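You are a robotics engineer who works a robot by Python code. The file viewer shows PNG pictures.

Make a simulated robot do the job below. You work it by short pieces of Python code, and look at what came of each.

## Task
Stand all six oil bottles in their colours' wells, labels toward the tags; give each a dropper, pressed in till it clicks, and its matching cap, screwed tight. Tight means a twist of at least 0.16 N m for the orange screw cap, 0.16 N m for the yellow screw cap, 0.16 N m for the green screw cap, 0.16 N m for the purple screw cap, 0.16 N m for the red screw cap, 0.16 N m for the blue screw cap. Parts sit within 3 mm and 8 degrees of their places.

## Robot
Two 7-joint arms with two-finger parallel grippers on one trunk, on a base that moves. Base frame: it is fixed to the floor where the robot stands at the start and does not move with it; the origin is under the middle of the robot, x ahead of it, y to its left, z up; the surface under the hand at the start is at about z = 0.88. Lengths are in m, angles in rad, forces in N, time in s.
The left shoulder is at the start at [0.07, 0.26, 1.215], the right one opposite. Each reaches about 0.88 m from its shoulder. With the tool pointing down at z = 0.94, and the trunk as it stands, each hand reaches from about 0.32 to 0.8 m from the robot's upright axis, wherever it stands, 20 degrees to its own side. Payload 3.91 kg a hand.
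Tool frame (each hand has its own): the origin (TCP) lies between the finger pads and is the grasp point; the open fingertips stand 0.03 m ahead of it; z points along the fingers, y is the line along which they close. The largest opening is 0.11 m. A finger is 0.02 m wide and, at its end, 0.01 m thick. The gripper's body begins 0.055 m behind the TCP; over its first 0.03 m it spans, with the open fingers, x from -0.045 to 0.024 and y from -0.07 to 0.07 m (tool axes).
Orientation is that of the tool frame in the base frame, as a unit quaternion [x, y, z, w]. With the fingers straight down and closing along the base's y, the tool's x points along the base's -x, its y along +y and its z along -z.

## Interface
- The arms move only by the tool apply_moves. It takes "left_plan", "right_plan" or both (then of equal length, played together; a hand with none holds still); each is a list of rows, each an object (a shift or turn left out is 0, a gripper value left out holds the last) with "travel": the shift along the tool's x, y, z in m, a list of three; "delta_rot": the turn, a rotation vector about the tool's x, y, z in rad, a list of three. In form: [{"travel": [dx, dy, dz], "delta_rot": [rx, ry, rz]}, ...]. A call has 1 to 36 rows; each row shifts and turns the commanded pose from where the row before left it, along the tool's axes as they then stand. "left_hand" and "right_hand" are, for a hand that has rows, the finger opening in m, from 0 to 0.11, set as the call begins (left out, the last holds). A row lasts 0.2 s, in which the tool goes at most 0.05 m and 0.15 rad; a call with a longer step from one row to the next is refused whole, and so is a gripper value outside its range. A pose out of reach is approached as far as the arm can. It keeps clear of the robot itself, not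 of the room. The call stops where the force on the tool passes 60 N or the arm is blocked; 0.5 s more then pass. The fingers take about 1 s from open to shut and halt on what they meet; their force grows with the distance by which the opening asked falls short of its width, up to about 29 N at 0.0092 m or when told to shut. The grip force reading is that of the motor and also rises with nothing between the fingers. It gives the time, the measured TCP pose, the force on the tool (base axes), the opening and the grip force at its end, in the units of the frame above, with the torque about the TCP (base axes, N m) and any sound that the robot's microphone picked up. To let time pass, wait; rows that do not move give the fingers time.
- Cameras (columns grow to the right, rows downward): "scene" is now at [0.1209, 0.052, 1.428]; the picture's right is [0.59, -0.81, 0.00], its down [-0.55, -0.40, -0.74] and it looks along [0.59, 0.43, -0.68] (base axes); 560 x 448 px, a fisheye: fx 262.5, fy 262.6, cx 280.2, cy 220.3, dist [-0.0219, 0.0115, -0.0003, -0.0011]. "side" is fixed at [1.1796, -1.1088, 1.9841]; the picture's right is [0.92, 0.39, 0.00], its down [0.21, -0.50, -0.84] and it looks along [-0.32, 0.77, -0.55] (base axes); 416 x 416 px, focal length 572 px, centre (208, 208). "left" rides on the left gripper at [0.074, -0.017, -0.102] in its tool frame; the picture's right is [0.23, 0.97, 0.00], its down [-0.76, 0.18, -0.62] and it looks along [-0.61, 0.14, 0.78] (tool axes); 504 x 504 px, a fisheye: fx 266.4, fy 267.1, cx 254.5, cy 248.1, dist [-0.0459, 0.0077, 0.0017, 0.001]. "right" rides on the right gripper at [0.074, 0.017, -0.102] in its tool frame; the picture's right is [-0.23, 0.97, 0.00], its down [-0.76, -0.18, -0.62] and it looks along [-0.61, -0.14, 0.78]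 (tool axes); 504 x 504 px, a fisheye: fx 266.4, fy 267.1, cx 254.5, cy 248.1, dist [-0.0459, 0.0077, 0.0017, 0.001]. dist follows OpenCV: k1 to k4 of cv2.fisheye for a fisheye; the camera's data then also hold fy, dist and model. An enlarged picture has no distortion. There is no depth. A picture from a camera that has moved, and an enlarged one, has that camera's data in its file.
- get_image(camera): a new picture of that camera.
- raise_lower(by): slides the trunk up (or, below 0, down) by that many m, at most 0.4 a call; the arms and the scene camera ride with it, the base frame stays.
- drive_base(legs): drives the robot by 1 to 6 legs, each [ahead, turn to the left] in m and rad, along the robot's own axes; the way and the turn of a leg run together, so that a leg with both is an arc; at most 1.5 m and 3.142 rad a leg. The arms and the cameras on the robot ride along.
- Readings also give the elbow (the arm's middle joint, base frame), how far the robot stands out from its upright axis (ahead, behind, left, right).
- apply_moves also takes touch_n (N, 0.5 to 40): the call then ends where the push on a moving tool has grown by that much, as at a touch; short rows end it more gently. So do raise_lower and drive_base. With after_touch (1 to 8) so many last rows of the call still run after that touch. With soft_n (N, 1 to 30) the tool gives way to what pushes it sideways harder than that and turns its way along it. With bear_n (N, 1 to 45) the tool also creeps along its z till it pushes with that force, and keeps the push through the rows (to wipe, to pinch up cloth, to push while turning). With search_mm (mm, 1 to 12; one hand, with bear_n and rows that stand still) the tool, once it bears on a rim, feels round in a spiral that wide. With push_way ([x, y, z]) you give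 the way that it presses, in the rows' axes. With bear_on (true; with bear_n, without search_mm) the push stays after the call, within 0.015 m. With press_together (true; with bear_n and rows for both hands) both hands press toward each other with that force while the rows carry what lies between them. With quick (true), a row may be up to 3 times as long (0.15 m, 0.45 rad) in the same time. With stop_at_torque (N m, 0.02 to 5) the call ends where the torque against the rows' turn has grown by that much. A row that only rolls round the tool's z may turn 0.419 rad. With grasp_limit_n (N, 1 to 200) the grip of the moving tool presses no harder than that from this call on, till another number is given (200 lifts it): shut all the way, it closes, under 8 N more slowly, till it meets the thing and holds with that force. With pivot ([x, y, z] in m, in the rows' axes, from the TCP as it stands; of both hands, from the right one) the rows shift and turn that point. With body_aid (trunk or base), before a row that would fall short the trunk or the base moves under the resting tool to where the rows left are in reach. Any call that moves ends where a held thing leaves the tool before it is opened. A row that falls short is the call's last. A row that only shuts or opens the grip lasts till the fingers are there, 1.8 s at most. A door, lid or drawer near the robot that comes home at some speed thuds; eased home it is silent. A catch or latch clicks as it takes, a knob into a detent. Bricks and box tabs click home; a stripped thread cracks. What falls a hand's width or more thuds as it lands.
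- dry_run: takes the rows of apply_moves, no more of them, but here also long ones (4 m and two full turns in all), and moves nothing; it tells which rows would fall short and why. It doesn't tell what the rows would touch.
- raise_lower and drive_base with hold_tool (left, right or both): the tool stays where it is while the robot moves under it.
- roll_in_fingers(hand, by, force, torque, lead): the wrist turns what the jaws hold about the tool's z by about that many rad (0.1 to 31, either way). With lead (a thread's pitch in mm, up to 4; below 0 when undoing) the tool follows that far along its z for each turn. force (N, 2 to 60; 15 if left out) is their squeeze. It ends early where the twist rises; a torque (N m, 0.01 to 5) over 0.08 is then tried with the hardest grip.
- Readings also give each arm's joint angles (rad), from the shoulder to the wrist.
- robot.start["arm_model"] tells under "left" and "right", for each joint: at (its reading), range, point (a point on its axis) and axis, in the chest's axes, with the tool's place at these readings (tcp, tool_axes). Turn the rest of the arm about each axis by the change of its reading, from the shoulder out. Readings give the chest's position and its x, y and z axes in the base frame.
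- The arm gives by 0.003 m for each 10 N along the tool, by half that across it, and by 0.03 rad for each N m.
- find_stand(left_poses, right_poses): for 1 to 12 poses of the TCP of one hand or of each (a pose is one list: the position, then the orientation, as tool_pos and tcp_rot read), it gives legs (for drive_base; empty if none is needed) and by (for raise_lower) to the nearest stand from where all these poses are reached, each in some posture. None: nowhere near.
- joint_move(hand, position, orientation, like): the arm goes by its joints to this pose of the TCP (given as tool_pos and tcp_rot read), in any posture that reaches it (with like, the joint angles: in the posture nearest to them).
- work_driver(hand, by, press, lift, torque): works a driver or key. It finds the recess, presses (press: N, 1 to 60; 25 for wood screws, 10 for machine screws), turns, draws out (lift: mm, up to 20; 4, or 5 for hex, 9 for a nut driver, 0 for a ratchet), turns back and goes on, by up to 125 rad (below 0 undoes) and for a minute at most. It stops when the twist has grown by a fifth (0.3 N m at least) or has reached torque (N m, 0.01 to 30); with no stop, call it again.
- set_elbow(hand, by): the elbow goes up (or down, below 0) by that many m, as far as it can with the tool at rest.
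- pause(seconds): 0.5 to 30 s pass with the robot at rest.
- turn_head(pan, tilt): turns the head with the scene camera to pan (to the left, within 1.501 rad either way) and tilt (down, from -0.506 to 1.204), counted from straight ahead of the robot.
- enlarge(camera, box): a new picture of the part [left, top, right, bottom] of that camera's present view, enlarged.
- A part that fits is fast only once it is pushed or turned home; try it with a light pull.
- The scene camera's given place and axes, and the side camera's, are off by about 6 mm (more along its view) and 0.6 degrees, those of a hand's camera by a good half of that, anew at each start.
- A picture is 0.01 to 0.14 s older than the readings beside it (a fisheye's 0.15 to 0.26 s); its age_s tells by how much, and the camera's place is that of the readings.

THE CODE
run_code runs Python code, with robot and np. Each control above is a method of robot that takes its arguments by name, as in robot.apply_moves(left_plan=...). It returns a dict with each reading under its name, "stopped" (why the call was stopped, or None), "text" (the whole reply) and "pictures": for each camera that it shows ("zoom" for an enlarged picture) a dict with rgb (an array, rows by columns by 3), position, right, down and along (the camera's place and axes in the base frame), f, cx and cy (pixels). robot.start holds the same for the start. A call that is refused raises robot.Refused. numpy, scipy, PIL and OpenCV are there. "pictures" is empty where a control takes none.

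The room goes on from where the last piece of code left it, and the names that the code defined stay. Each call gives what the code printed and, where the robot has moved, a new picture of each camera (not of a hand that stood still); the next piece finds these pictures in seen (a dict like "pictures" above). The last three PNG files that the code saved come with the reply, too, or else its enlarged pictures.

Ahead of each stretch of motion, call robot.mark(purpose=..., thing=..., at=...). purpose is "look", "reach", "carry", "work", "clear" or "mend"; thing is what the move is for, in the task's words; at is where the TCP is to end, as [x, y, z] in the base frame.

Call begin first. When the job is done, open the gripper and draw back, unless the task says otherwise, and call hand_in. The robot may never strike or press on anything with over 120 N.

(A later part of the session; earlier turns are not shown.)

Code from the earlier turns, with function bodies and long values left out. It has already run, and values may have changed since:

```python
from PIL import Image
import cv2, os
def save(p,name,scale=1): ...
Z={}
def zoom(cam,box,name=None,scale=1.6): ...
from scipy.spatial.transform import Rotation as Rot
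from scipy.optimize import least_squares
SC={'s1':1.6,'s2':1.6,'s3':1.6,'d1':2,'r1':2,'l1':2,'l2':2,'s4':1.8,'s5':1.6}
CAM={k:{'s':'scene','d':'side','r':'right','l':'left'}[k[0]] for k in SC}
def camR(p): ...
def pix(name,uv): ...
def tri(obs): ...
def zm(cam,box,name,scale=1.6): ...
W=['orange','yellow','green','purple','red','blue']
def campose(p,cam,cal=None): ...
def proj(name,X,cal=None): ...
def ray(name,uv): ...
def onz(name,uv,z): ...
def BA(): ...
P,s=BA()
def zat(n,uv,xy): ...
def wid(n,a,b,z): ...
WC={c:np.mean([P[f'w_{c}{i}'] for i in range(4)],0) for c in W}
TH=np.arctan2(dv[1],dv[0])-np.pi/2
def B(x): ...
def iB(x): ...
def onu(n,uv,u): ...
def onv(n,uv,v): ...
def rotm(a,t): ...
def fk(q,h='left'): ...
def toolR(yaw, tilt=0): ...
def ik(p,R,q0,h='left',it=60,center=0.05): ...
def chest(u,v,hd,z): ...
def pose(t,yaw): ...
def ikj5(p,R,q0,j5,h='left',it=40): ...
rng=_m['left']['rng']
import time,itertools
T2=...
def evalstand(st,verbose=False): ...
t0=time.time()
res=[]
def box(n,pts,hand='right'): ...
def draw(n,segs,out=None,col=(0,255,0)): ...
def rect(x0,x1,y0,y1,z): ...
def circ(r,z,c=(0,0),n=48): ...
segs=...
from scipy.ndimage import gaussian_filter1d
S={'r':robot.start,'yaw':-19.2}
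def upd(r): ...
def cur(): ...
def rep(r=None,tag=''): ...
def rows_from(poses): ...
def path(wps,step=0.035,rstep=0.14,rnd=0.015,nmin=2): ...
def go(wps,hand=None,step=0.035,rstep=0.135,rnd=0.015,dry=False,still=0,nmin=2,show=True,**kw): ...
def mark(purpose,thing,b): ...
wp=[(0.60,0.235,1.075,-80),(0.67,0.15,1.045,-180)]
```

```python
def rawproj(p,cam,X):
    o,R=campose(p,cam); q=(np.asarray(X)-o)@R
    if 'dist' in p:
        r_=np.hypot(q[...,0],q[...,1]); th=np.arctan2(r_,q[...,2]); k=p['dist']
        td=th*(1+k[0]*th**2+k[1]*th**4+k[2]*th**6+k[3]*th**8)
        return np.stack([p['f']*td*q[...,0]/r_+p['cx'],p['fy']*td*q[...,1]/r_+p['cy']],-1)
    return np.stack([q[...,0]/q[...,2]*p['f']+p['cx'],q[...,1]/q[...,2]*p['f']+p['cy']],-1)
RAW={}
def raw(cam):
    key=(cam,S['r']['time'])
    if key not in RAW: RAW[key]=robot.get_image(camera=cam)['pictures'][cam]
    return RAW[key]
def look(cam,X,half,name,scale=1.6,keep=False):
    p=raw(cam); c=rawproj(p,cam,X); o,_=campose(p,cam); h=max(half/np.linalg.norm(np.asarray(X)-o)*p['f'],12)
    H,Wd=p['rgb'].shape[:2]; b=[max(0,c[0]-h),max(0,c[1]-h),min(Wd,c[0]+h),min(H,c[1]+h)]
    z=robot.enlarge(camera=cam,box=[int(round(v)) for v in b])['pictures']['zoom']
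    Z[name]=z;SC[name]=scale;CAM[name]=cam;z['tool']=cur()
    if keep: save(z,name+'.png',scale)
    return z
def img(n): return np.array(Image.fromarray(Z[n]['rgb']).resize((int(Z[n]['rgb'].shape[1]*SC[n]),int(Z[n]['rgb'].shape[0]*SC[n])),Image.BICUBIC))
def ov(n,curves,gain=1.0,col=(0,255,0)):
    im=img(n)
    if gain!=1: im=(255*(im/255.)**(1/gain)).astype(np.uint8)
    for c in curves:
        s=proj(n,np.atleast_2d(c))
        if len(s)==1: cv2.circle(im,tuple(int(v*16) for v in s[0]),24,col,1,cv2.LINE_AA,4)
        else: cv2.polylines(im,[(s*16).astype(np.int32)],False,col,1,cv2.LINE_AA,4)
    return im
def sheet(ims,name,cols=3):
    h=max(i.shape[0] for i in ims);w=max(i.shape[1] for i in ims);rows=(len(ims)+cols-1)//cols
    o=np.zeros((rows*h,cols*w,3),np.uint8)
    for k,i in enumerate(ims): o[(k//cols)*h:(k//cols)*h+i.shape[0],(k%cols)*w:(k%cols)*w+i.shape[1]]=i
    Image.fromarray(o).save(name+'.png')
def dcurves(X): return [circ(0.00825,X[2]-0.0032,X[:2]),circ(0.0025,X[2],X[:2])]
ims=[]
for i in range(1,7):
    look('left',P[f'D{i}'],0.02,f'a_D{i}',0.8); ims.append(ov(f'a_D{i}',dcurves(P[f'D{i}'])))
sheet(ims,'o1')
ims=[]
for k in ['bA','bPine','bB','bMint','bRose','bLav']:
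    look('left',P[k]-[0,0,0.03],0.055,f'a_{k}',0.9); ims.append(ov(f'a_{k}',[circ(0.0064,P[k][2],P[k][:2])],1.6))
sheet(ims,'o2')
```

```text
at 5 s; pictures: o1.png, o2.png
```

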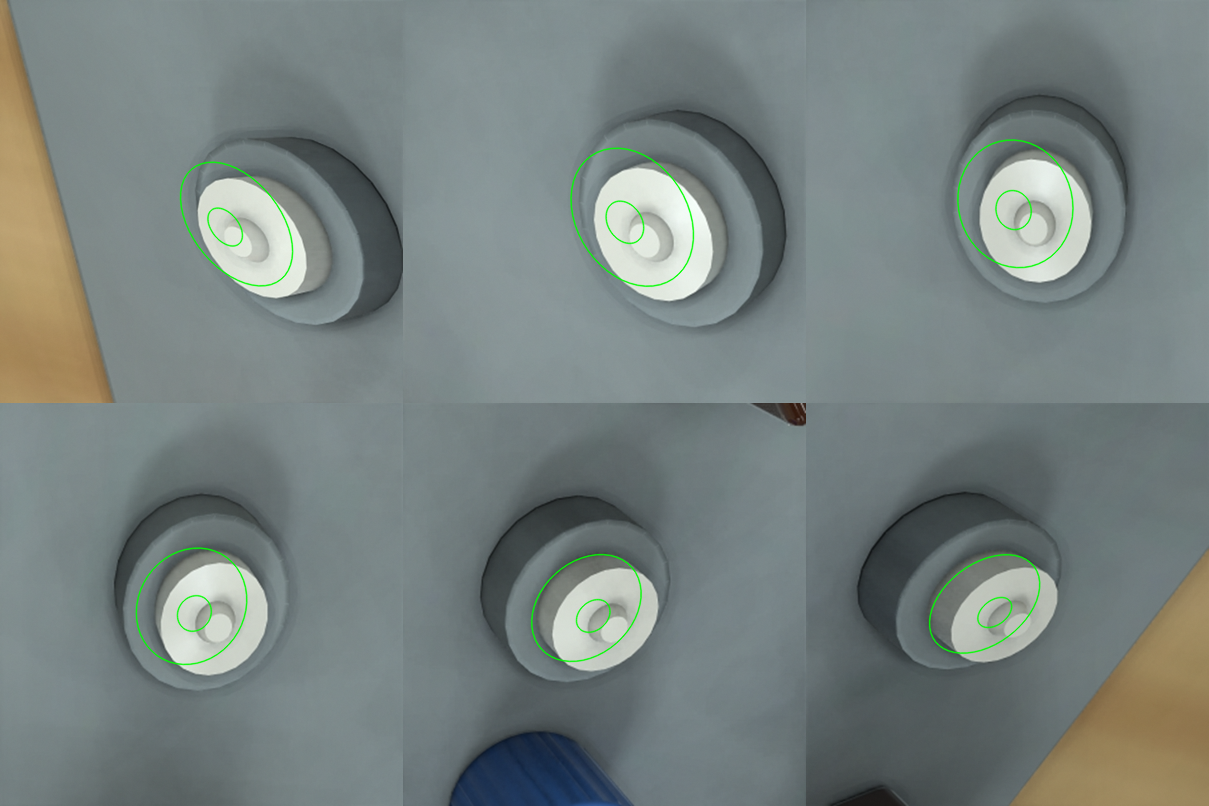

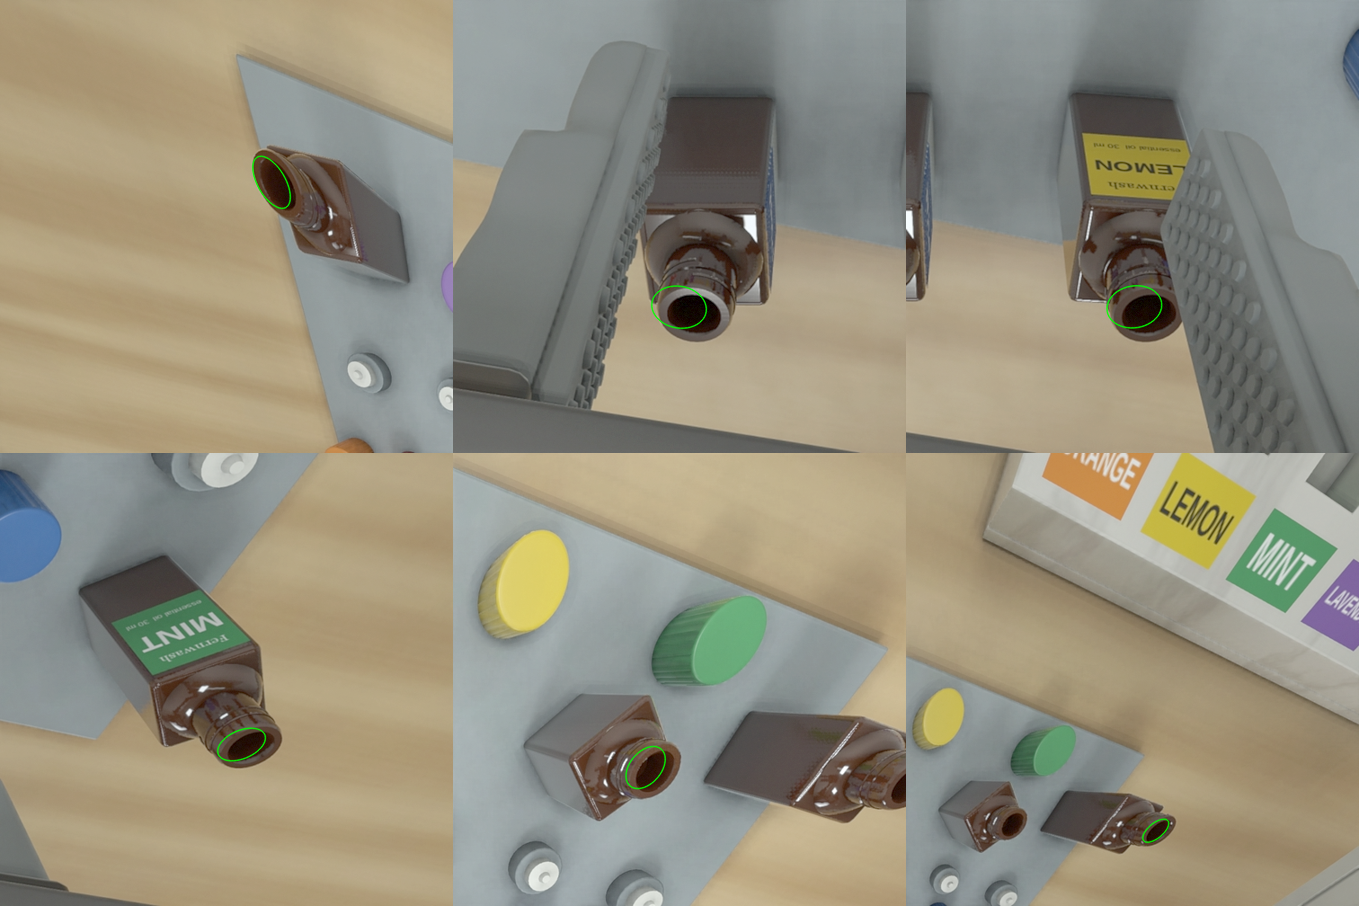

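```python
from scipy.ndimage import map_coordinates,gaussian_filter
def rays(n,uv):
    p=Z[n]; q=pix(n,uv); o,R=campose(p,CAM[n])
    d=np.c_[(q[:,0]-p['cx'])/p['f'],(q[:,1]-p['cy'])/p['f'],np.ones(len(q))]@R.T; return o,d
def backz(n,uv,z):
    o,d=rays(n,np.atleast_2d(uv)); return o+d*((z-o[2])/d[:,2])[:,None]
def sample(n,G,X):
    q=pix(n,proj(n,X)); return map_coordinates(G,[q[...,1],q[...,0]],order=1,mode='nearest')
def gray(n,sg=0.8): return gaussian_filter(Z[n]['rgb'].astype(float).mean(2),sg)
def fitcirc(n,X,r,pol=1,G=None,srch=0.005,fixr=False,arc=None,win=0.0009,log=False):
    # circle of radius r, level, centre near X; pol=1: brighter inside
    G=gray(n) if G is None else G
    if log: G=np.log(G+5)
    a=np.linspace(0,2*np.pi,90,endpoint=False) if arc is None else np.radians(np.linspace(arc[0],arc[1],70))+TH
    e=np.c_[np.cos(a),np.sin(a),0*a]; X=np.array(X,float)
    g=np.arange(-srch,srch+1e-9,0.0003); dd=np.array([(i,j,0) for i in g for j in g])
    di=sample(n,G,X+dd[:,None]+e*(r-0.0004))-sample(n,G,X+dd[:,None]+e*(r+0.0004))
    sc=np.sqrt(np.maximum(pol*di,0)).sum(1) if pol else np.sqrt(np.abs(di)).sum(1)
    c=X+dd[sc.argmax()]; rr=r
    for it in range(3):
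        t=np.linspace(-win,win,37); v=sample(n,G,c+e[:,None]*(rr+t)[None,:,None]); d=-np.gradient(gaussian_filter1d(v,1.5,axis=1),axis=1); d=pol*d if pol else np.abs(d)
        k=d.argmax(1); w=np.maximum(d.max(1),0); w=np.minimum(w/np.median(w),1)*((k>0)&(k<36)); pts=c+e*(rr+t[k])[:,None]
        f=lambda x:w*(np.hypot(pts[:,0]-x[0],pts[:,1]-x[1])-(r if fixr else x[2]))
        s=least_squares(f,[c[0],c[1],rr],loss='cauchy',f_scale=0.0001,x_scale=0.001); c[:2]=s.x[:2]; rr=r if fixr else s.x[2]
    return c,rr,float(np.median(np.abs(s.fun)))
ims=[]; O2=[]  # (point, picture, uv, sigma in rad)
VIEW={}
for i in range(1,7):
    k=f'D{i}'; X=P[k]-[0,0,0.0032]
    for cam,n in [('left',f'a_D{i}'),('scene',f'as_D{i}'),('side',f'ad_D{i}')]:
        if cam!='left': look(cam,X,0.02,n,0.8)
        if cam=='scene' and i in(4,): continue
        c,rr,e=fitcirc(n,X,0.008); print(n,B(c),round(rr,5),round(e*1000,2)); O2.append((k,n,proj(n,c))); VIEW[n]='a'+cam
        im=ov(n,[circ(rr,c[2],c[:2])]); ims.append(cv2.resize(im,(260,260)))
for i,n in [(1,'l1'),(2,'l1'),(3,'l1'),(4,'l2'),(1,'r1'),(2,'r1'),(3,'r1'),(4,'r1'),(5,'r1')]:
    k=f'D{i}'; c,rr,e=fitcirc(n,P[k]-[0,0,0.0032],0.008,win=0.0015); print(n,B(c),round(rr,5),round(e*1000,2)); O2.append((k,n,proj(n,c))); VIEW[n]='0'+CAM[n]
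sheet(ims,'o1',6)
z=look('left',cur()[0]+[0,0,-0.015],0.05,'a_f',2)
p_,R_=cur(); w=S['r']['left_gripper_width']/2
Image.fromarray(ov('a_f',[np.array(r_)@R_.T+p_ for r_ in [rect(-.01,.01,w,w+.01,.03),rect(-.01,.01,-w-.01,-w,.03),[(.01,w,.03),(.01,w,-.03)],[(.01,-w,.03),(.01,-w,-.03)],[(-.01,w,.03),(-.01,w,-.03)],[(-.01,-w,.03),(-.01,-w,-.03)]]],1.3)).save('o2.png')
```

```text
a_D1 [0.6928 0.3093 0.9079] 0.00807 0.0
as_D1 [0.6947 0.3123 0.9079] 0.008 0.05
ad_D1 [0.6944 0.3117 0.9079] 0.00799 0.05
a_D2 [0.6922 0.2426 0.9079] 0.00804 0.0
as_D2 [0.694  0.2461 0.9079] 0.008 0.05
ad_D2 [0.6936 0.2456 0.9079] 0.00797 0.05
a_D3 [0.6916 0.1759 0.908 ] 0.00803 0.01
as_D3 [0.6931 0.1798 0.908 ] 0.00799 0.05
ad_D3 [0.6929 0.1793 0.908 ] 0.00797 0.05
a_D4 [0.691  0.1095 0.9078] 0.00802 0.0
ad_D4 [0.6923 0.1134 0.9078] 0.00796 0.05
a_D5 [0.6904 0.0433 0.908 ] 0.008 0.0
as_D5 [0.6916 0.0475 0.908 ] 0.00799 0.05
ad_D5 [0.6916 0.0471 0.908 ] 0.00795 0.04
a_D6 [ 0.6898 -0.0229  0.9079] 0.00798 0.0
as_D6 [ 0.691  -0.0187  0.9079] 0.008 0.05
ad_D6 [ 0.6909 -0.0189  0.9079] 0.00797 0.05
l1 [0.6945 0.3114 0.9079] 0.008 0.08
l1 [0.694  0.2452 0.9079] 0.00802 0.07
l1 [0.6935 0.179  0.908 ] 0.00799 0.08
l2 [0.693  0.1126 0.9078] 0.00805 0.09
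r1 [0.6963 0.3131 0.9079] 0.00841 0.34
r1 [0.6958 0.2465 0.9079] 0.00817 0.36
r1 [0.6952 0.1801 0.908 ] 0.00848 0.4
r1 [0.6948 0.1141 0.9078] 0.00803 0.34
r1 [0.6941 0.0472 0.908 ] 0.00821 0.38
at 5 s; pictures: o1.png, o2.png
```

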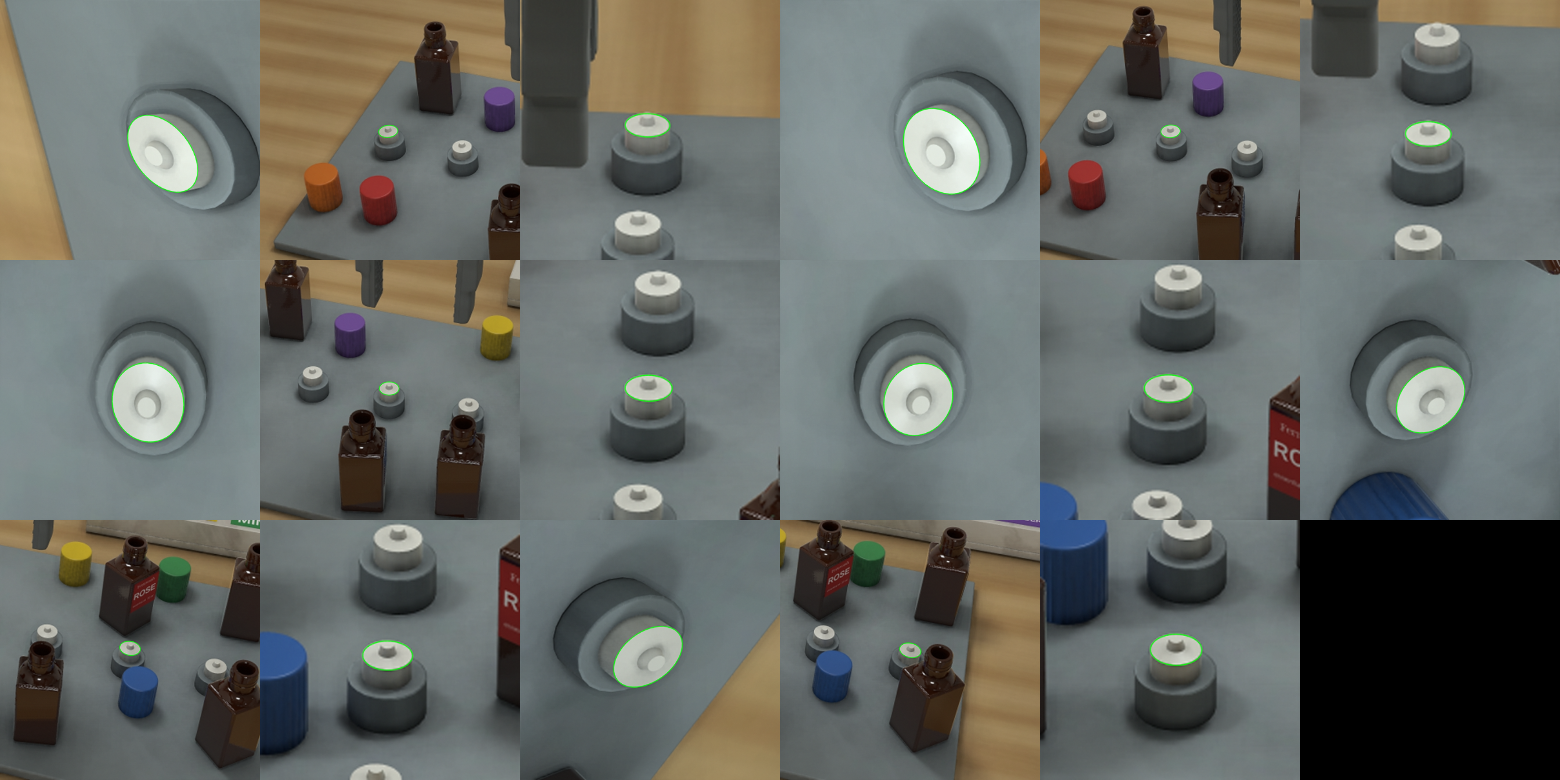

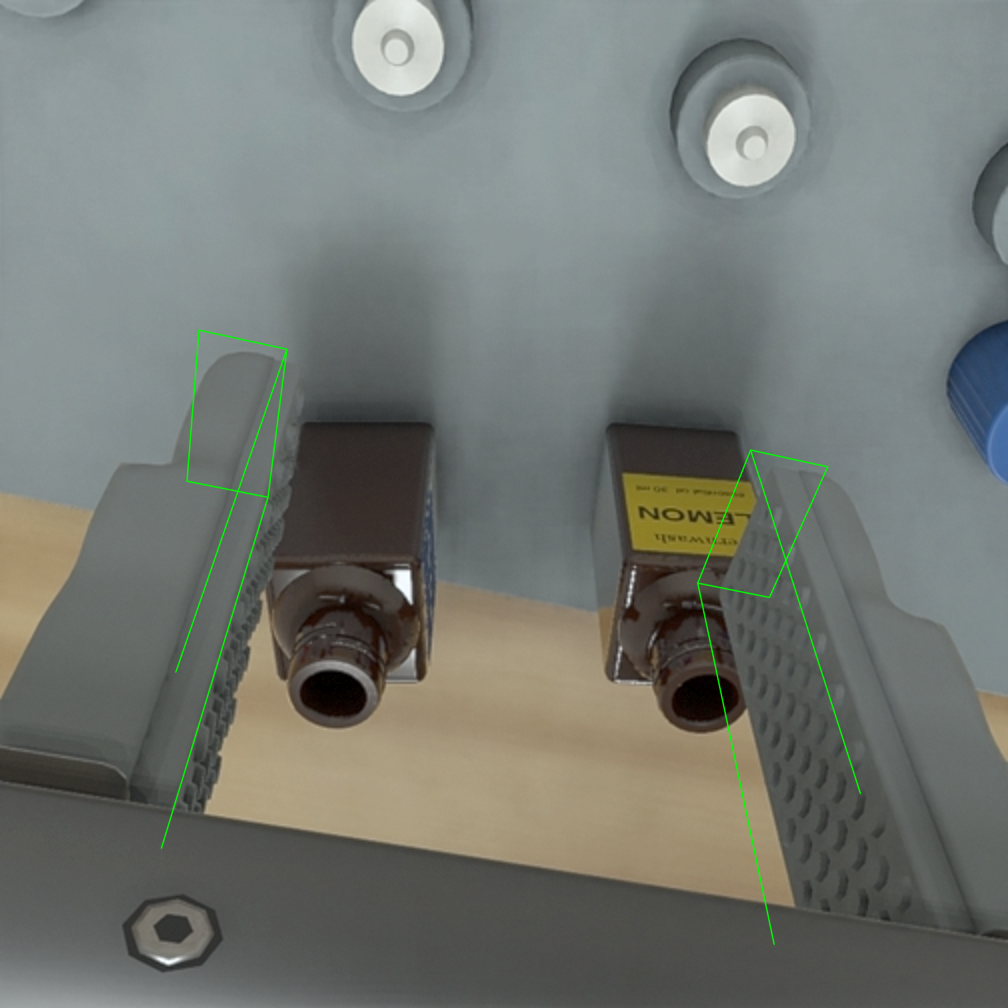

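```python
mark('reach','lavender oil bottle',(0.67,0.15,1.045))
r=upd(robot.drive_base(legs=[[0.0,-0.87],[0.215,0.14]],hold_tool='left')); rep(r); print(r['robot x, y, heading'],B(r['right_tool_pos']))
```

```text
t 9.0 B [0.6696 0.1535 1.044 ] yaw -179.80 zax [-0.0023 -0.0016] F [ 1.1  0.4 -0.3] T [-0.003 -0.009  0.   ] w 0.0564 ff 0.0 stop None
   q [-0.646, 1.984, 0.613, 1.815, -1.414, 0.298, -0.372] elbow [0.52 0.34 1.34] chest [-0.0004  0.0011  1.2147]
   >> cut short: leg 1
[-0.0009, 0.0011, -0.343] [ 0.3471 -0.2971  1.2118]
at 9 s; pictures: scene, right, side
```

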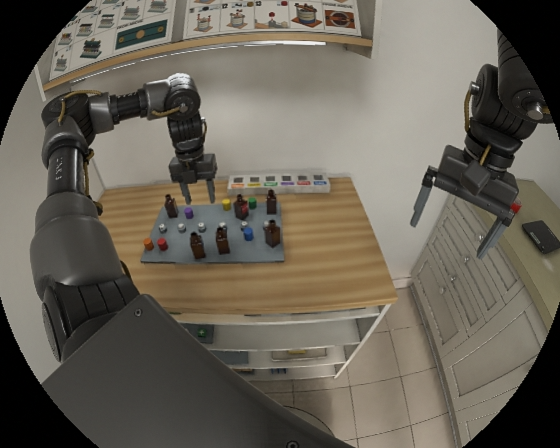

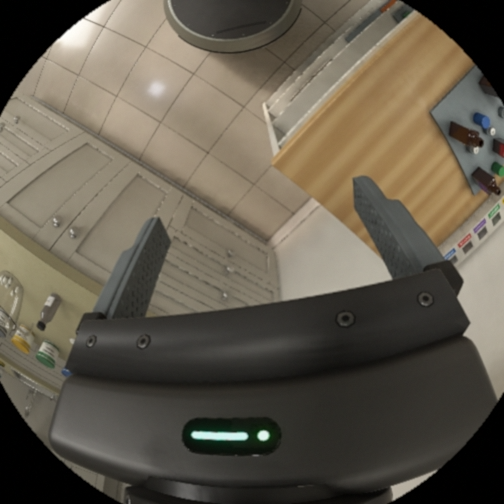

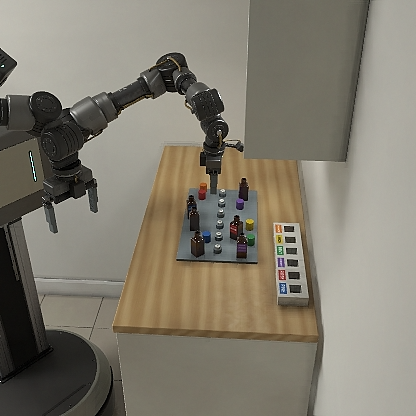

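```python
def simhold(q,stands,pw,Rw):
    q=np.array(q,float); out=[]
    for st in stands:
        c,Rc=chest(*st); p=Rc.T@(pw-c);R=Rc.T@Rw
        for k in range(5):
            x,Rq,pts,axs=fk(q); e=np.r_[p-x,Rot.from_matrix(R@Rq.T).as_rotvec()]
            J=np.vstack([np.cross(axs,x-pts).T,axs.T]); q=q+np.linalg.pinv(J)@e
        out.append((q.copy(),B(Rc@pts[3]+c)))
    return out
pw,Rw=cur()
o=simhold([-1.012,2.566,0.792,1.492,-1.162,0.497,-0.398],[(0,0,h,1.215) for h in np.linspace(-19.2,-38.9,20)],pw,Rw); print(o[-1])
sts=[(0,0,h,1.215) for h in np.linspace(-38.9,-69,20)]+[(0.091*t,-0.195*t,-69+8*t,1.215) for t in np.linspace(0,1,20)]
for j5 in [-1.414,-1.0,-0.6]:
    c,Rc=chest(0,0,-38.9,1.215); q,e=ikj5(Rc.T@(pw-c),Rc.T@Rw,S['r']['left_joint angles'],j5)
    o=simhold(q,sts,pw,Rw); print(j5)
    for i in [0,10,19,30,39]: print('  ',o[i][0].round(2),o[i][1].round(2))
print(S['r']['text'])
```

```text
(array([-0.6527,  1.9938,  0.6075,  1.8096, -1.4017,  0.3042, -0.3718]), array([0.5265, 0.3432, 1.3359]))
-1.414
   [-0.66  1.99  0.63  1.81 -1.41  0.3  -0.37] [0.53 0.34 1.33]
   [-0.13  1.37  0.83  1.84 -2.29 -0.02 -0.43] [0.57 0.3  1.16]
   [-0.19  1.16  1.54  1.78 -2.92 -0.2  -0.4 ] [0.6  0.18 1.09]
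   [-0.2   1.13  1.79  1.83 -3.13 -0.17 -0.53] [0.62 0.13 1.09]
   [-0.23  1.16  2.02  1.75 -3.33 -0.23 -0.64] [0.64 0.08 1.09]
-1.0
   [-0.47  2.21  0.13  1.86 -1.    0.43 -0.28] [0.51 0.31 1.41]
   [ 0.35  2.09 -0.64  1.97 -1.16  0.35 -0.39] [0.51 0.32 1.38]
   [ 0.71  2.35 -1.24  1.99 -1.02  0.38 -0.52] [0.48 0.27 1.41]
   [ 0.79  2.47 -1.4   2.02 -0.98  0.38 -0.72] [0.46 0.23 1.41]
   [ 0.83  2.55 -1.52  1.97 -0.96  0.4  -0.94] [0.45 0.18 1.42]
-0.6
   [-0.46  2.43 -0.17  1.89 -0.6   0.5  -0.17] [0.49 0.26 1.46]
   [ 0.03  2.32 -0.76  2.01 -0.65  0.43 -0.29] [0.5  0.25 1.46]
   [ 0.37  2.43 -1.34  2.01 -0.57  0.44 -0.43] [0.49 0.21 1.47]
   [ 0.45  2.51 -1.53  2.04 -0.53  0.43 -0.63] [0.49 0.16 1.47]
   [ 0.51  2.55 -1.69  2.   -0.5   0.46 -0.84] [0.49 0.11 1.47]
time: 9.0
left_tool_pos: [0.5816, 0.3657, 1.044]
left_tcp_rot: [0.986, 0.169, -0.001, 0.001]
left_force: [0.9, 0.7, -0.3]
left_torque: [0.0, -0.01, 0.0]
left_gripper_width: 0.0564
left_finger_force: 0.0
left_joint angles: [-0.646, 1.984, 0.613, 1.815, -1.414, 0.298, -0.372]
left_elbow: [0.379, 0.4962, 1.3364]
right_tool_pos: [0.4256, -0.1661, 1.2118]
right_tcp_rot: [0.173, 0.985, 0.0, -0.001]
right_force: [-0.6, 1.3, 0.0]
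right_torque: [0.01, 0.01, -0.01]
right_gripper_width: 0.1098
right_finger_force: 0.0
right_joint angles: [2.484, -0.005, -2.019, 1.656, -1.021, 0.874, -3.011]
right_elbow: [0.2139, -0.3239, 1.5038]
trunk travel left (down, up): [-0.725, 0.215]
robot x, y, heading: [-0.0009, 0.0011, -0.343]
stands out: [0.504, 0.284, 0.679, 0.326]
chest position: [-0.0007, 0.0009, 1.2147]
chest axes: [[0.9405, -0.3398, -0.0001], [0.3398, 0.9405, -0.0003], [0.0002, 0.0002, 1.0]]
head pan, tilt: [0.632, 0.742]
cut short: leg 1
at 9 s; pictures: none, as the robot has not moved
```

```python
mark('reach','lavender oil bottle',(0.733,0.05,1.044))
r=upd(robot.set_elbow(hand='left',by=0.075)); rep(r)
r=upd(robot.drive_base(legs=[[0.0,-0.527]],hold_tool='left')); rep(r); print(r['robot x, y, heading'])
if 'cut short' not in r['text'] and not r['stopped']:
    r=upd(robot.drive_base(legs=[[0.215,0.14]])); rep(r); print(r['robot x, y, heading'],B(r['right_tool_pos']))
```

```text
t 10.2 B [0.669  0.1535 1.0444] yaw -179.80 zax [-0.0023 -0.0016] F [ 0.1 -0.9  0.1] T [-0.035 -0.009  0.   ] w 0.0564 ff 0.1 stop None
   q [-0.457, 2.199, 0.138, 1.862, -1.023, 0.421, -0.283] elbow [0.51 0.31 1.4 ] chest [ 0.001  -0.0007  1.2144]
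 t 15.3 B [0.6698 0.156  1.0437] yaw -179.80 zax [-0.0003 -0.002 ] F [ 0.5 -0.5 -0.4] T [ 0.022 -0.029 -0.02 ] w 0.0564 ff 0.0 stop None
   q [0.714, 2.361, -1.255, 1.99, -1.007, 0.377, -0.522] elbow [0.48 0.27 1.41] chest [ 0.0008 -0.0002  1.2154]
[0.0009, -0.0002, -0.871]
 t 17.1 B [0.7305 0.0514 1.0448] yaw -171.81 zax [ 0.0036 -0.0044] F [0.2 0.2 0.1] T [-0.009  0.003  0.   ] w 0.0564 ff 0.1 stop None
   q [0.714, 2.361, -1.257, 1.991, -1.007, 0.377, -0.522] elbow [0.53 0.14 1.41] chest [ 0.0892 -0.193   1.2166]
[0.1444, -0.1559, -0.733] [ 0.2977 -0.5986  1.2126]
at 17 s; pictures: scene, right, left, side
```

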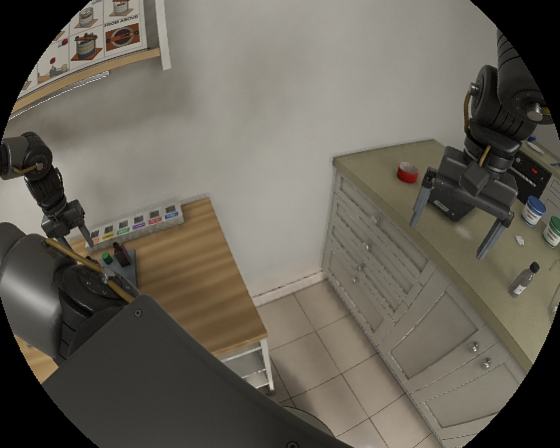

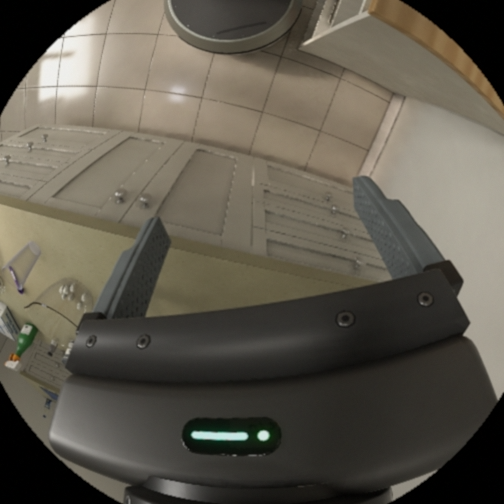

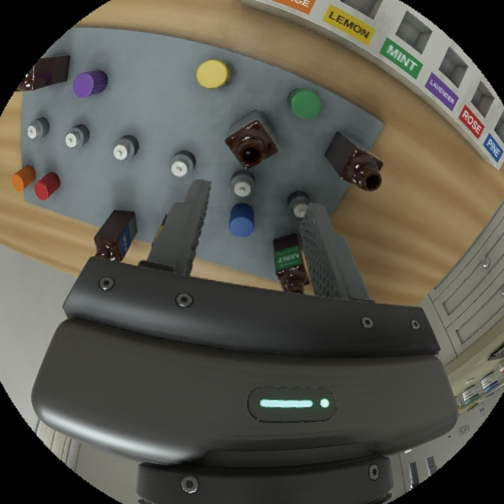

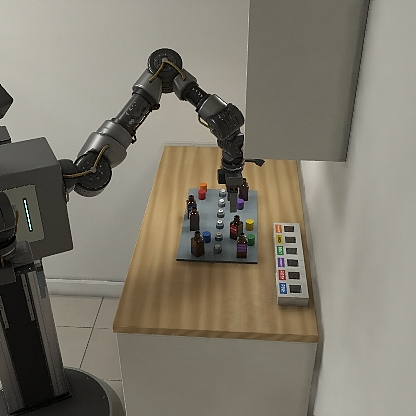

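```python
mark('look','rack with the wells',B(cur()[0]))
r=upd(robot.turn_head(pan=1.15,tilt=0.62)); rep(r)
for i in range(1,6):
    k=f'D{i}'; X=P[k]-[0,0,0.0032]; n=f'b_D{i}'; look('left',X,0.02,n,0.8); c,rr,e=fitcirc(n,X,0.008,srch=0.007); print(n,B(c),round(rr,5),round(e*1000,2)); O2.append((k,n,proj(n,c))); VIEW[n]='bleft'
def sq(X,h,ang=0):
    Rm=Rot.from_euler('z',TH+np.radians(ang)).as_matrix(); return np.array(rect(-h,h,-h,h,0))@Rm.T+X
ims=[]
for c in W:
    look('left',WC[c],0.035,'b_w'+c,0.9); ims.append(ov('b_w'+c,[sq(WC[c],0.0169)]))
sheet(ims,'o1')
ims=[]
BANG={'bLav':-90.8,'bRose':-124,'bPine':-75,'bMint':41,'bA':5.5,'bB':9}
for k in ['bLav','bRose','bPine','bMint']:
    look('left',P[k]-[0,0,0.03],0.045,f'b_{k}',1.3); ims.append(ov(f'b_{k}',[circ(0.0064,P[k][2],P[k][:2]),sq(np.r_[P[k][:2],0.943],0.015,BANG[k]),sq(np.r_[P[k][:2],0.8853],0.015,BANG[k])],1.6))
sheet(ims,'o2',2)
```

```text
t 18.5 B [0.7319 0.0499 1.043 ] yaw -171.95 zax [ 0.0018 -0.0022] F [ 0.4 -0.4  0.5] T [ 0.003  0.009 -0.02 ] w 0.0564 ff 0.1 stop None
   q [0.714, 2.361, -1.257, 1.991, -1.007, 0.377, -0.522] elbow [0.53 0.14 1.41] chest [ 0.091  -0.1964  1.2153]
b_D1 [0.6921 0.3106 0.9079] 0.00808 0.0
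b_D2 [0.6917 0.2437 0.9079] 0.00804 0.0
b_D3 [0.6912 0.177  0.908 ] 0.00803 0.0
b_D4 [0.6907 0.1106 0.9078] 0.00801 0.01
b_D5 [0.6904 0.0444 0.908 ] 0.00799 0.0
at 18 s; pictures: scene, side, o1.png, o2.png
```

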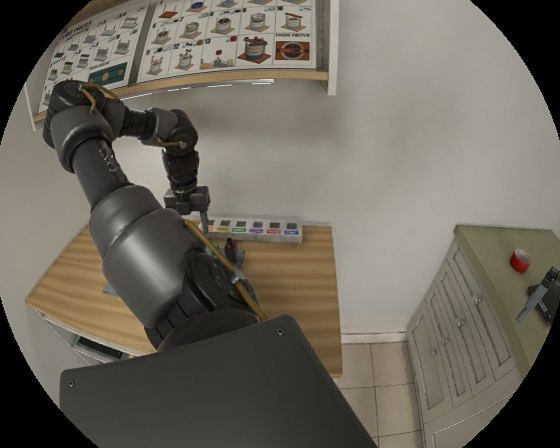

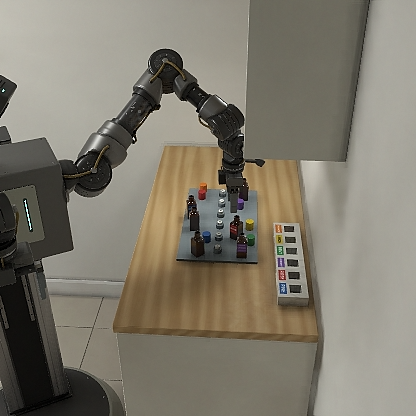

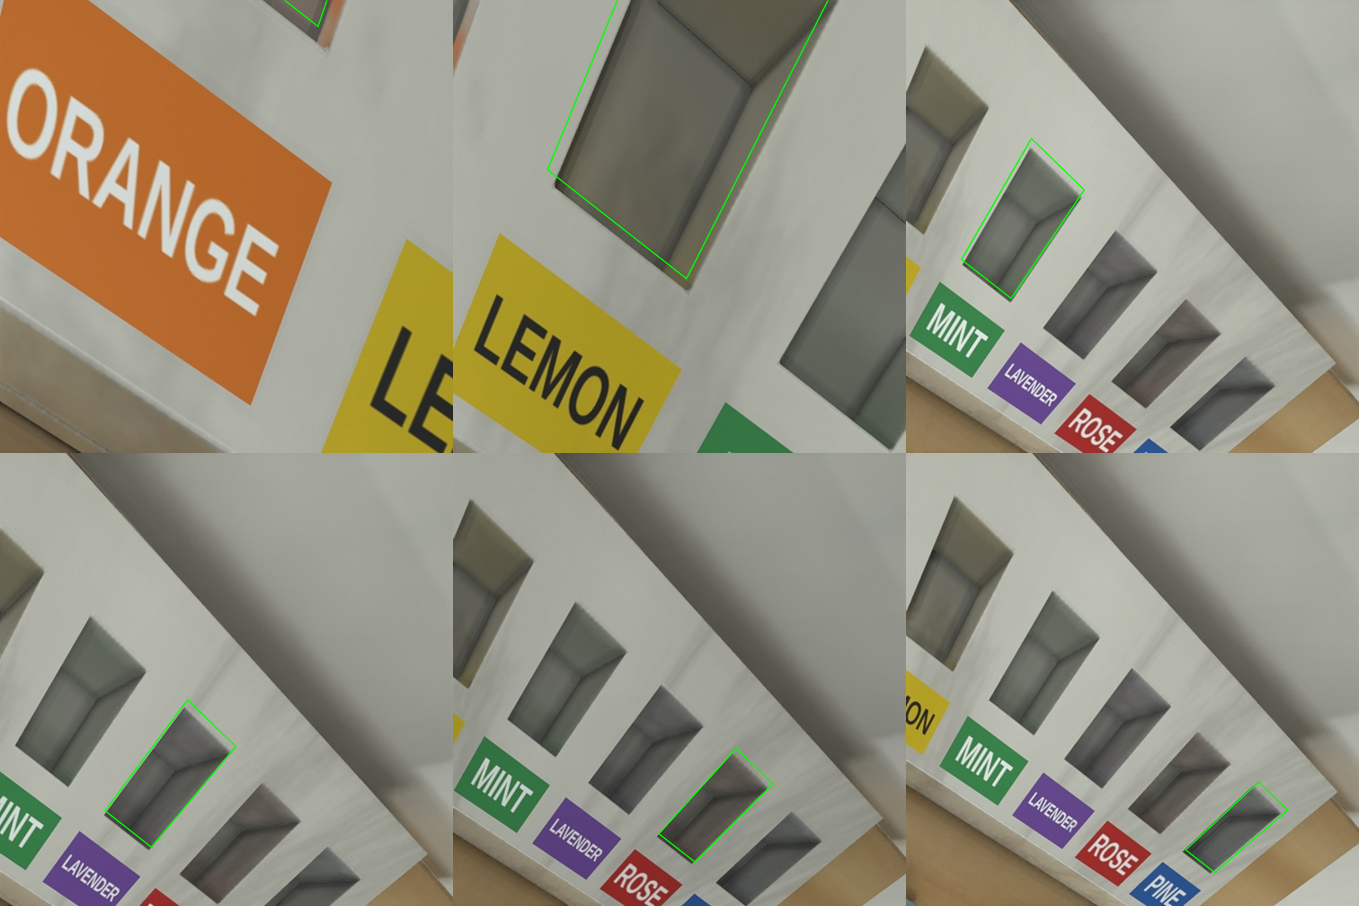

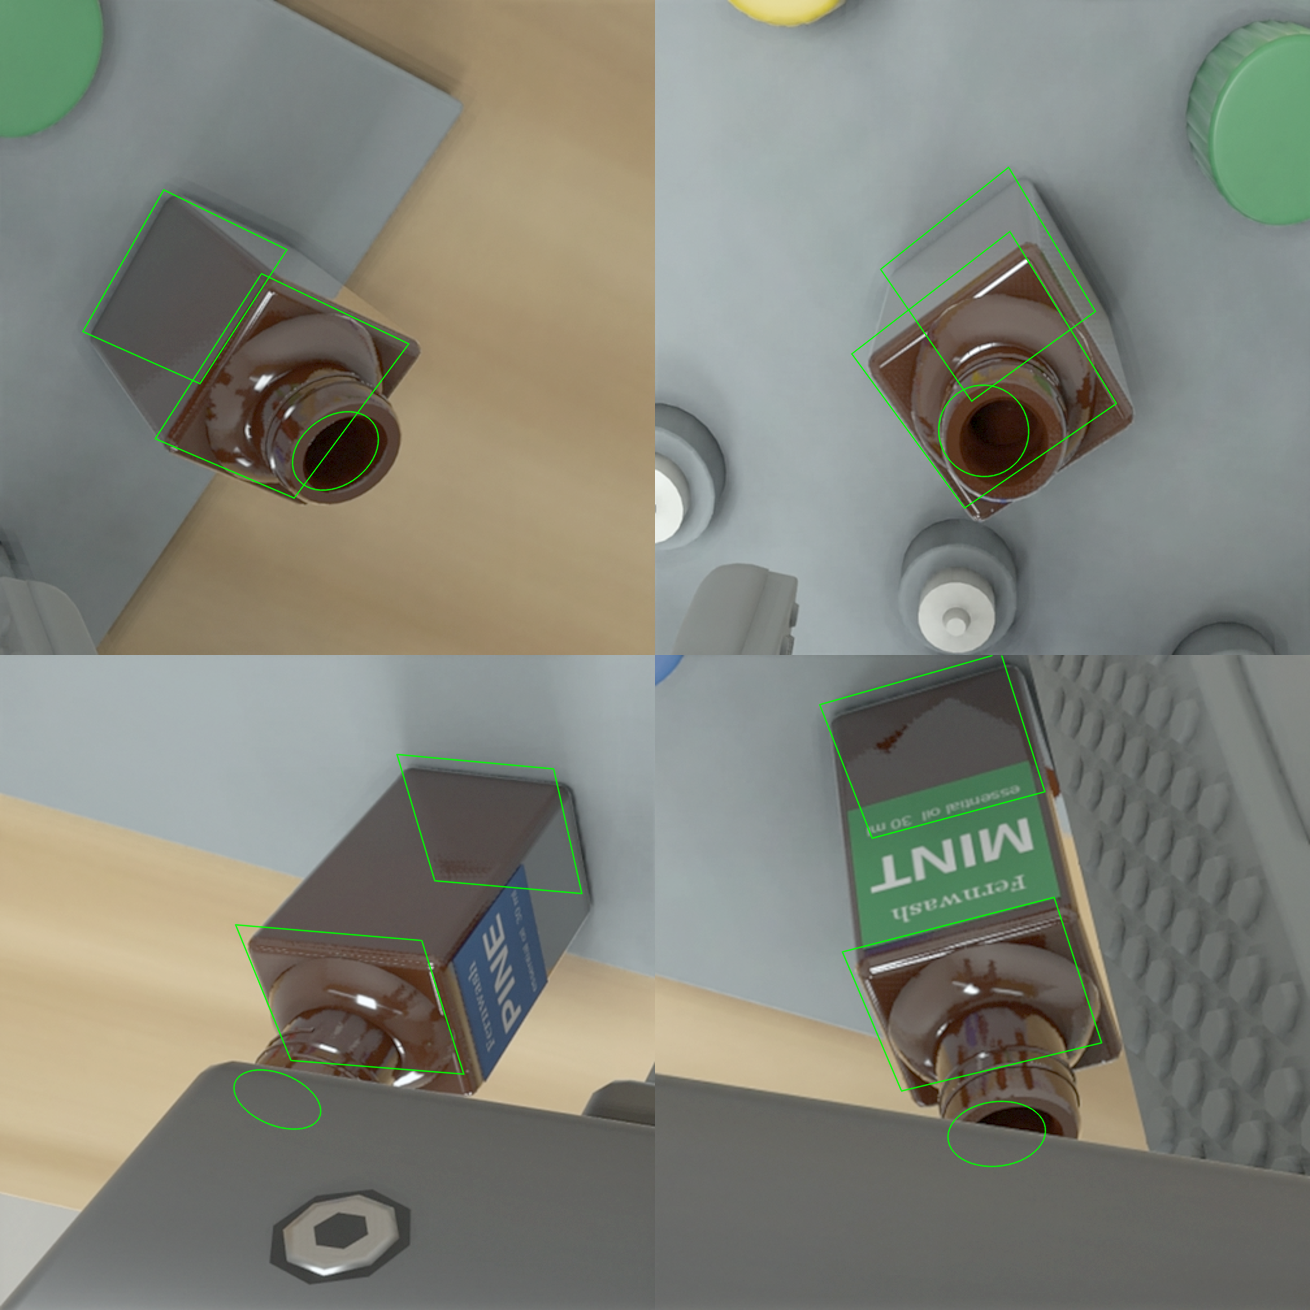

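```python
def fitquad(n,X,hu,hv,ang=0,G=None,pol=-1,srch=0.004,win=0.0008,log=False,shrink=0.85):
    G=gray(n) if G is None else G
    if log: G=np.log(G+5)
    Rm=Rot.from_euler('z',TH+np.radians(ang)).as_matrix(); eu,ev=Rm[:,0],Rm[:,1]; X=np.array(X,float)
    E=[(-eu,ev,hu,hv),(ev,eu,hv,hu),(eu,ev,hu,hv),(-ev,eu,hv,hu)] # front,left,back,right
    s=np.linspace(-shrink,shrink,25); pts=np.array([nn*h+tt*l*s[:,None] for nn,tt,h,l in E]); N=np.array([[nn]*25 for nn,_,_,_ in E])
    g=np.arange(-srch,srch+1e-9,0.0003); dd=np.array([i*eu+j*ev for i in g for j in g])
    di=sample(n,G,X+dd[:,None,None]+pts-N*0.0005)-sample(n,G,X+dd[:,None,None]+pts+N*0.0005)
    sc=(np.sqrt(np.maximum(pol*di,0)) if pol else np.sqrt(np.abs(di))).sum((1,2)); c=X+dd[sc.argmax()]
    L=[];err=[]
    for j,(nn,tt,h,l) in enumerate(E):
        t=np.linspace(-win,win,33); v=sample(n,G,c+pts[j][:,None]+nn*t[None,:,None]); d=-np.gradient(gaussian_filter1d(v,1.5,axis=1),axis=1); d=pol*d if pol else np.abs(d)
        k=d.argmax(1); w=np.minimum(np.maximum(d.max(1),0)/max(np.median(d.max(1)),1e-9),1)*((k>0)&(k<32))
        o=least_squares(lambda x:w*(t[k]-x[0]-x[1]*s),[np.median(t[k]),0],loss='cauchy',f_scale=0.0001,x_scale=0.001)
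        a=c+nn*(h+o.x[0]); L.append((a,tt*l+nn*o.x[1])); err.append(float(np.mean(np.abs(t[k]-o.x[0]-o.x[1]*s))))
    C=[]
    for j in range(4):
        (a,da),(b,db)=L[j],L[(j+1)%4]; t=np.linalg.solve(np.c_[da[:2],-db[:2]],(b-a)[:2]); C.append(a+t[0]*da)
    return np.array(C),np.array(err)   # FL,BL,BR,FR
def sat(n,sg=0.8):
    a=Z[n]['rgb'].astype(float); return gaussian_filter(a.min(2),sg)
print([B(onz('d2',q,0.9112))-B(WC['orange']) for q in [(239,112),(314,115),(321,213),(246,210)]])
OB=[o for o in O2 if not o[1]=='r1']
def addrack(n,cols,view,wells=True,tags=True,verbose=True,srch=0.004):
    VIEW[n]=view; cv=[]
    for c in cols:
        for kind,on in (('w',wells),('t',tags)):
            if not on: continue
            if kind=='w': C,e=fitquad(n,WC[c],0.0168,0.0168,srch=srch)
            else: C,e=fitquad(n,WC[c]+iB([-0.0333,0,0]),0.0102,0.0228,G=sat(n),srch=srch)
            ok=e.max()<0.00016
            if verbose: print(n,kind,c,B(C.mean(0)),np.linalg.norm(C-np.roll(C,1,0),axis=1),(e*1000).round(2),ok)
            if ok:
                for i in range(4): OB.append((f'{kind}_{c}{i}',n,proj(n,C[i])))
                cv.append(np.vstack([C,C[:1]]))
    return cv
ims=[ov('d2',addrack('d2',W[:5],'0side')),ov('d3',addrack('d3',W[3:],'0side')),ov('s6',addrack('s6',W[:3],'0scene')),ov('s7',addrack('s7',W[3:],'0scene')),ov('b_wgreen',addrack('b_wgreen',W[2:4],'bleft')),ov('b_wblue',addrack('b_wblue',W[2:],'bleft'))]
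sheet([cv2.resize(i,(500,500)) for i in ims],'o1')
```

```text
[array([-0.0452,  0.0239, -0.    ]), array([-0.0247,  0.0236, -0.    ]), array([-0.025 , -0.0225, -0.    ]), array([-0.0451, -0.0223, -0.    ])]
d2 w orange [0.9183 0.0803 0.9112] [0.0336 0.0337 0.0334 0.0335] [0.14 0.34 0.14 0.23] False
d2 t orange [0.8834 0.0808 0.9112] [0.0457 0.02   0.0463 0.0198] [0.12 0.15 0.13 0.34] False
d2 w yellow [0.9182 0.0222 0.9112] [0.0342 0.0335 0.033  0.0338] [0.13 0.28 0.14 0.27] False
d2 t yellow [0.8834 0.0227 0.9112] [0.0453 0.0199 0.0467 0.02  ] [0.12 0.17 0.13 0.23] False
d2 w green [ 0.9182 -0.0358  0.9112] [0.0339 0.0335 0.0335 0.0337] [0.12 0.27 0.2  0.24] False
d2 t green [ 0.8834 -0.0352  0.9112] [0.0458 0.02   0.0457 0.0198] [0.11 0.24 0.13 0.2 ] False
d2 w purple [ 0.9182 -0.0939  0.9113] [0.0342 0.0336 0.0332 0.0336] [0.11 0.25 0.2  0.25] False
d2 t purple [ 0.8833 -0.0934  0.9113] [0.0455 0.0198 0.0458 0.0199] [0.11 0.21 0.12 0.26] False
d2 w red [ 0.9182 -0.1521  0.9112] [0.034  0.0336 0.0336 0.0335] [0.11 0.22 0.12 0.24] False
d2 t red [ 0.8833 -0.1514  0.9112] [0.0459 0.0198 0.0458 0.0199] [0.1  0.18 0.12 0.22] False
d3 w purple [ 0.9182 -0.0939  0.9113] [0.0337 0.0337 0.0336 0.0336] [0.11 0.25 0.17 0.25] False
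d3 t purple [ 0.8834 -0.0933  0.9113] [0.0456 0.0198 0.0458 0.0199] [0.11 0.2  0.12 0.25] False
d3 w red [ 0.9182 -0.1521  0.9112] [0.0341 0.0336 0.0335 0.0335] [0.11 0.22 0.12 0.25] False
d3 t red [ 0.8833 -0.1514  0.9112] [0.0458 0.0198 0.0457 0.0199] [0.1  0.19 0.12 0.23] False
d3 w blue [ 0.9182 -0.21    0.9112] [0.0335 0.0333 0.0337 0.0337] [0.1  0.21 0.15 0.23] False
d3 t blue [ 0.8833 -0.2093  0.9112] [0.0461 0.0199 0.0459 0.0198] [0.11 0.22 0.11 0.18] False
s6 w orange [0.9185 0.0805 0.9112] [0.0339 0.0335 0.0335 0.0337] [0.15 0.08 0.15 0.08] True
s6 t orange [0.8843 0.0806 0.9112] [0.046  0.0198 0.0461 0.0201] [0.08 0.07 0.15 0.08] True
s6 w yellow [0.9184 0.0223 0.9112] [0.0329 0.0334 0.0337 0.0332] [0.14 0.11 0.14 0.08] True
s6 t yellow [0.8841 0.0224 0.9112] [0.0461 0.0198 0.046  0.02  ] [0.12 0.07 0.09 0.08] True
s6 w green [ 0.9183 -0.0357  0.9112] [0.0337 0.0331 0.0334 0.0335] [0.15 0.09 0.16 0.16] True
s6 t green [ 0.8841 -0.0358  0.9112] [0.0461 0.0195 0.0458 0.02  ] [0.13 0.09 0.09 0.07] True
s7 w purple [ 0.9182 -0.0938  0.9113] [0.0339 0.0332 0.0333 0.0333] [0.13 0.09 0.18 0.02] False
s7 t purple [ 0.8841 -0.0938  0.9113] [0.046  0.0198 0.0459 0.0202] [0.14 0.07 0.14 0.02] True
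s7 w red [ 0.9181 -0.1519  0.9112] [0.0335 0.033  0.0338 0.0333] [0.27 0.09 0.24 0.11] False
s7 t red [ 0.8841 -0.1521  0.9112] [0.046  0.0196 0.046  0.0197] [0.24 0.01 0.22 0.1 ] False
s7 w blue [ 0.9181 -0.21    0.9112] [0.0337 0.0333 0.0337 0.0329] [0.23 0.1  0.25 0.11] False
s7 t blue [ 0.884  -0.2102  0.9112] [0.046  0.0198 0.0461 0.0198] [0.24 0.1  0.19 0.1 ] False
b_wgreen w green [ 0.9171 -0.0374  0.9112] [0.0333 0.0333 0.0332 0.0332] [0.02 0.02 0.02 0.04] True
b_wgreen t green [ 0.8825 -0.0377  0.9112] [0.0456 0.0198 0.0455 0.0198] [0.02 0.03 0.01 0.05] True
b_wgreen w purple [ 0.9169 -0.0948  0.9113] [0.0332 0.0333 0.0331 0.0332] [0.01 0.03 0.02 0.04] True
b_wgreen t purple [ 0.8824 -0.0953  0.9113] [0.0454 0.0198 0.0454 0.0198] [0.02 0.04 0.01 0.06] True
b_wblue w green [ 0.9171 -0.0374  0.9112] [0.0333 0.0334 0.0333 0.0333] [0.02 0.02 0.02 0.03] True
b_wblue t green [ 0.8825 -0.0377  0.9112] [0.0455 0.0198 0.0455 0.0198] [0.02 0.03 0.02 0.05] True
b_wblue w purple [ 0.9169 -0.0948  0.9113] [0.0331 0.0333 0.0331 0.0332] [0.01 0.03 0.02 0.06] True
b_wblue t purple [ 0.8824 -0.0953  0.9113] [0.0454 0.0198 0.0454 0.0198] [0.02 0.03 0.02 0.06] True
b_wblue w red [ 0.9168 -0.1521  0.9112] [0.0331 0.0332 0.0329 0.0333] [0.01 0.04 0.05 0.09] True
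b_wblue t red [ 0.8824 -0.1527  0.9112] [0.0452 0.0198 0.0451 0.0197] [0.02 0.07 0.02 0.09] True
b_wblue w blue [ 0.9167 -0.2093  0.9112] [0.0329 0.0332 0.0328 0.0332] [0.02 0.07 0.04 0.09] True
b_wblue t blue [ 0.8823 -0.21    0.9112] [0.045  0.0197 0.045  0.0199] [0.43 0.09 0.02 0.39] False
at 18 s; pictures: o1.png
```

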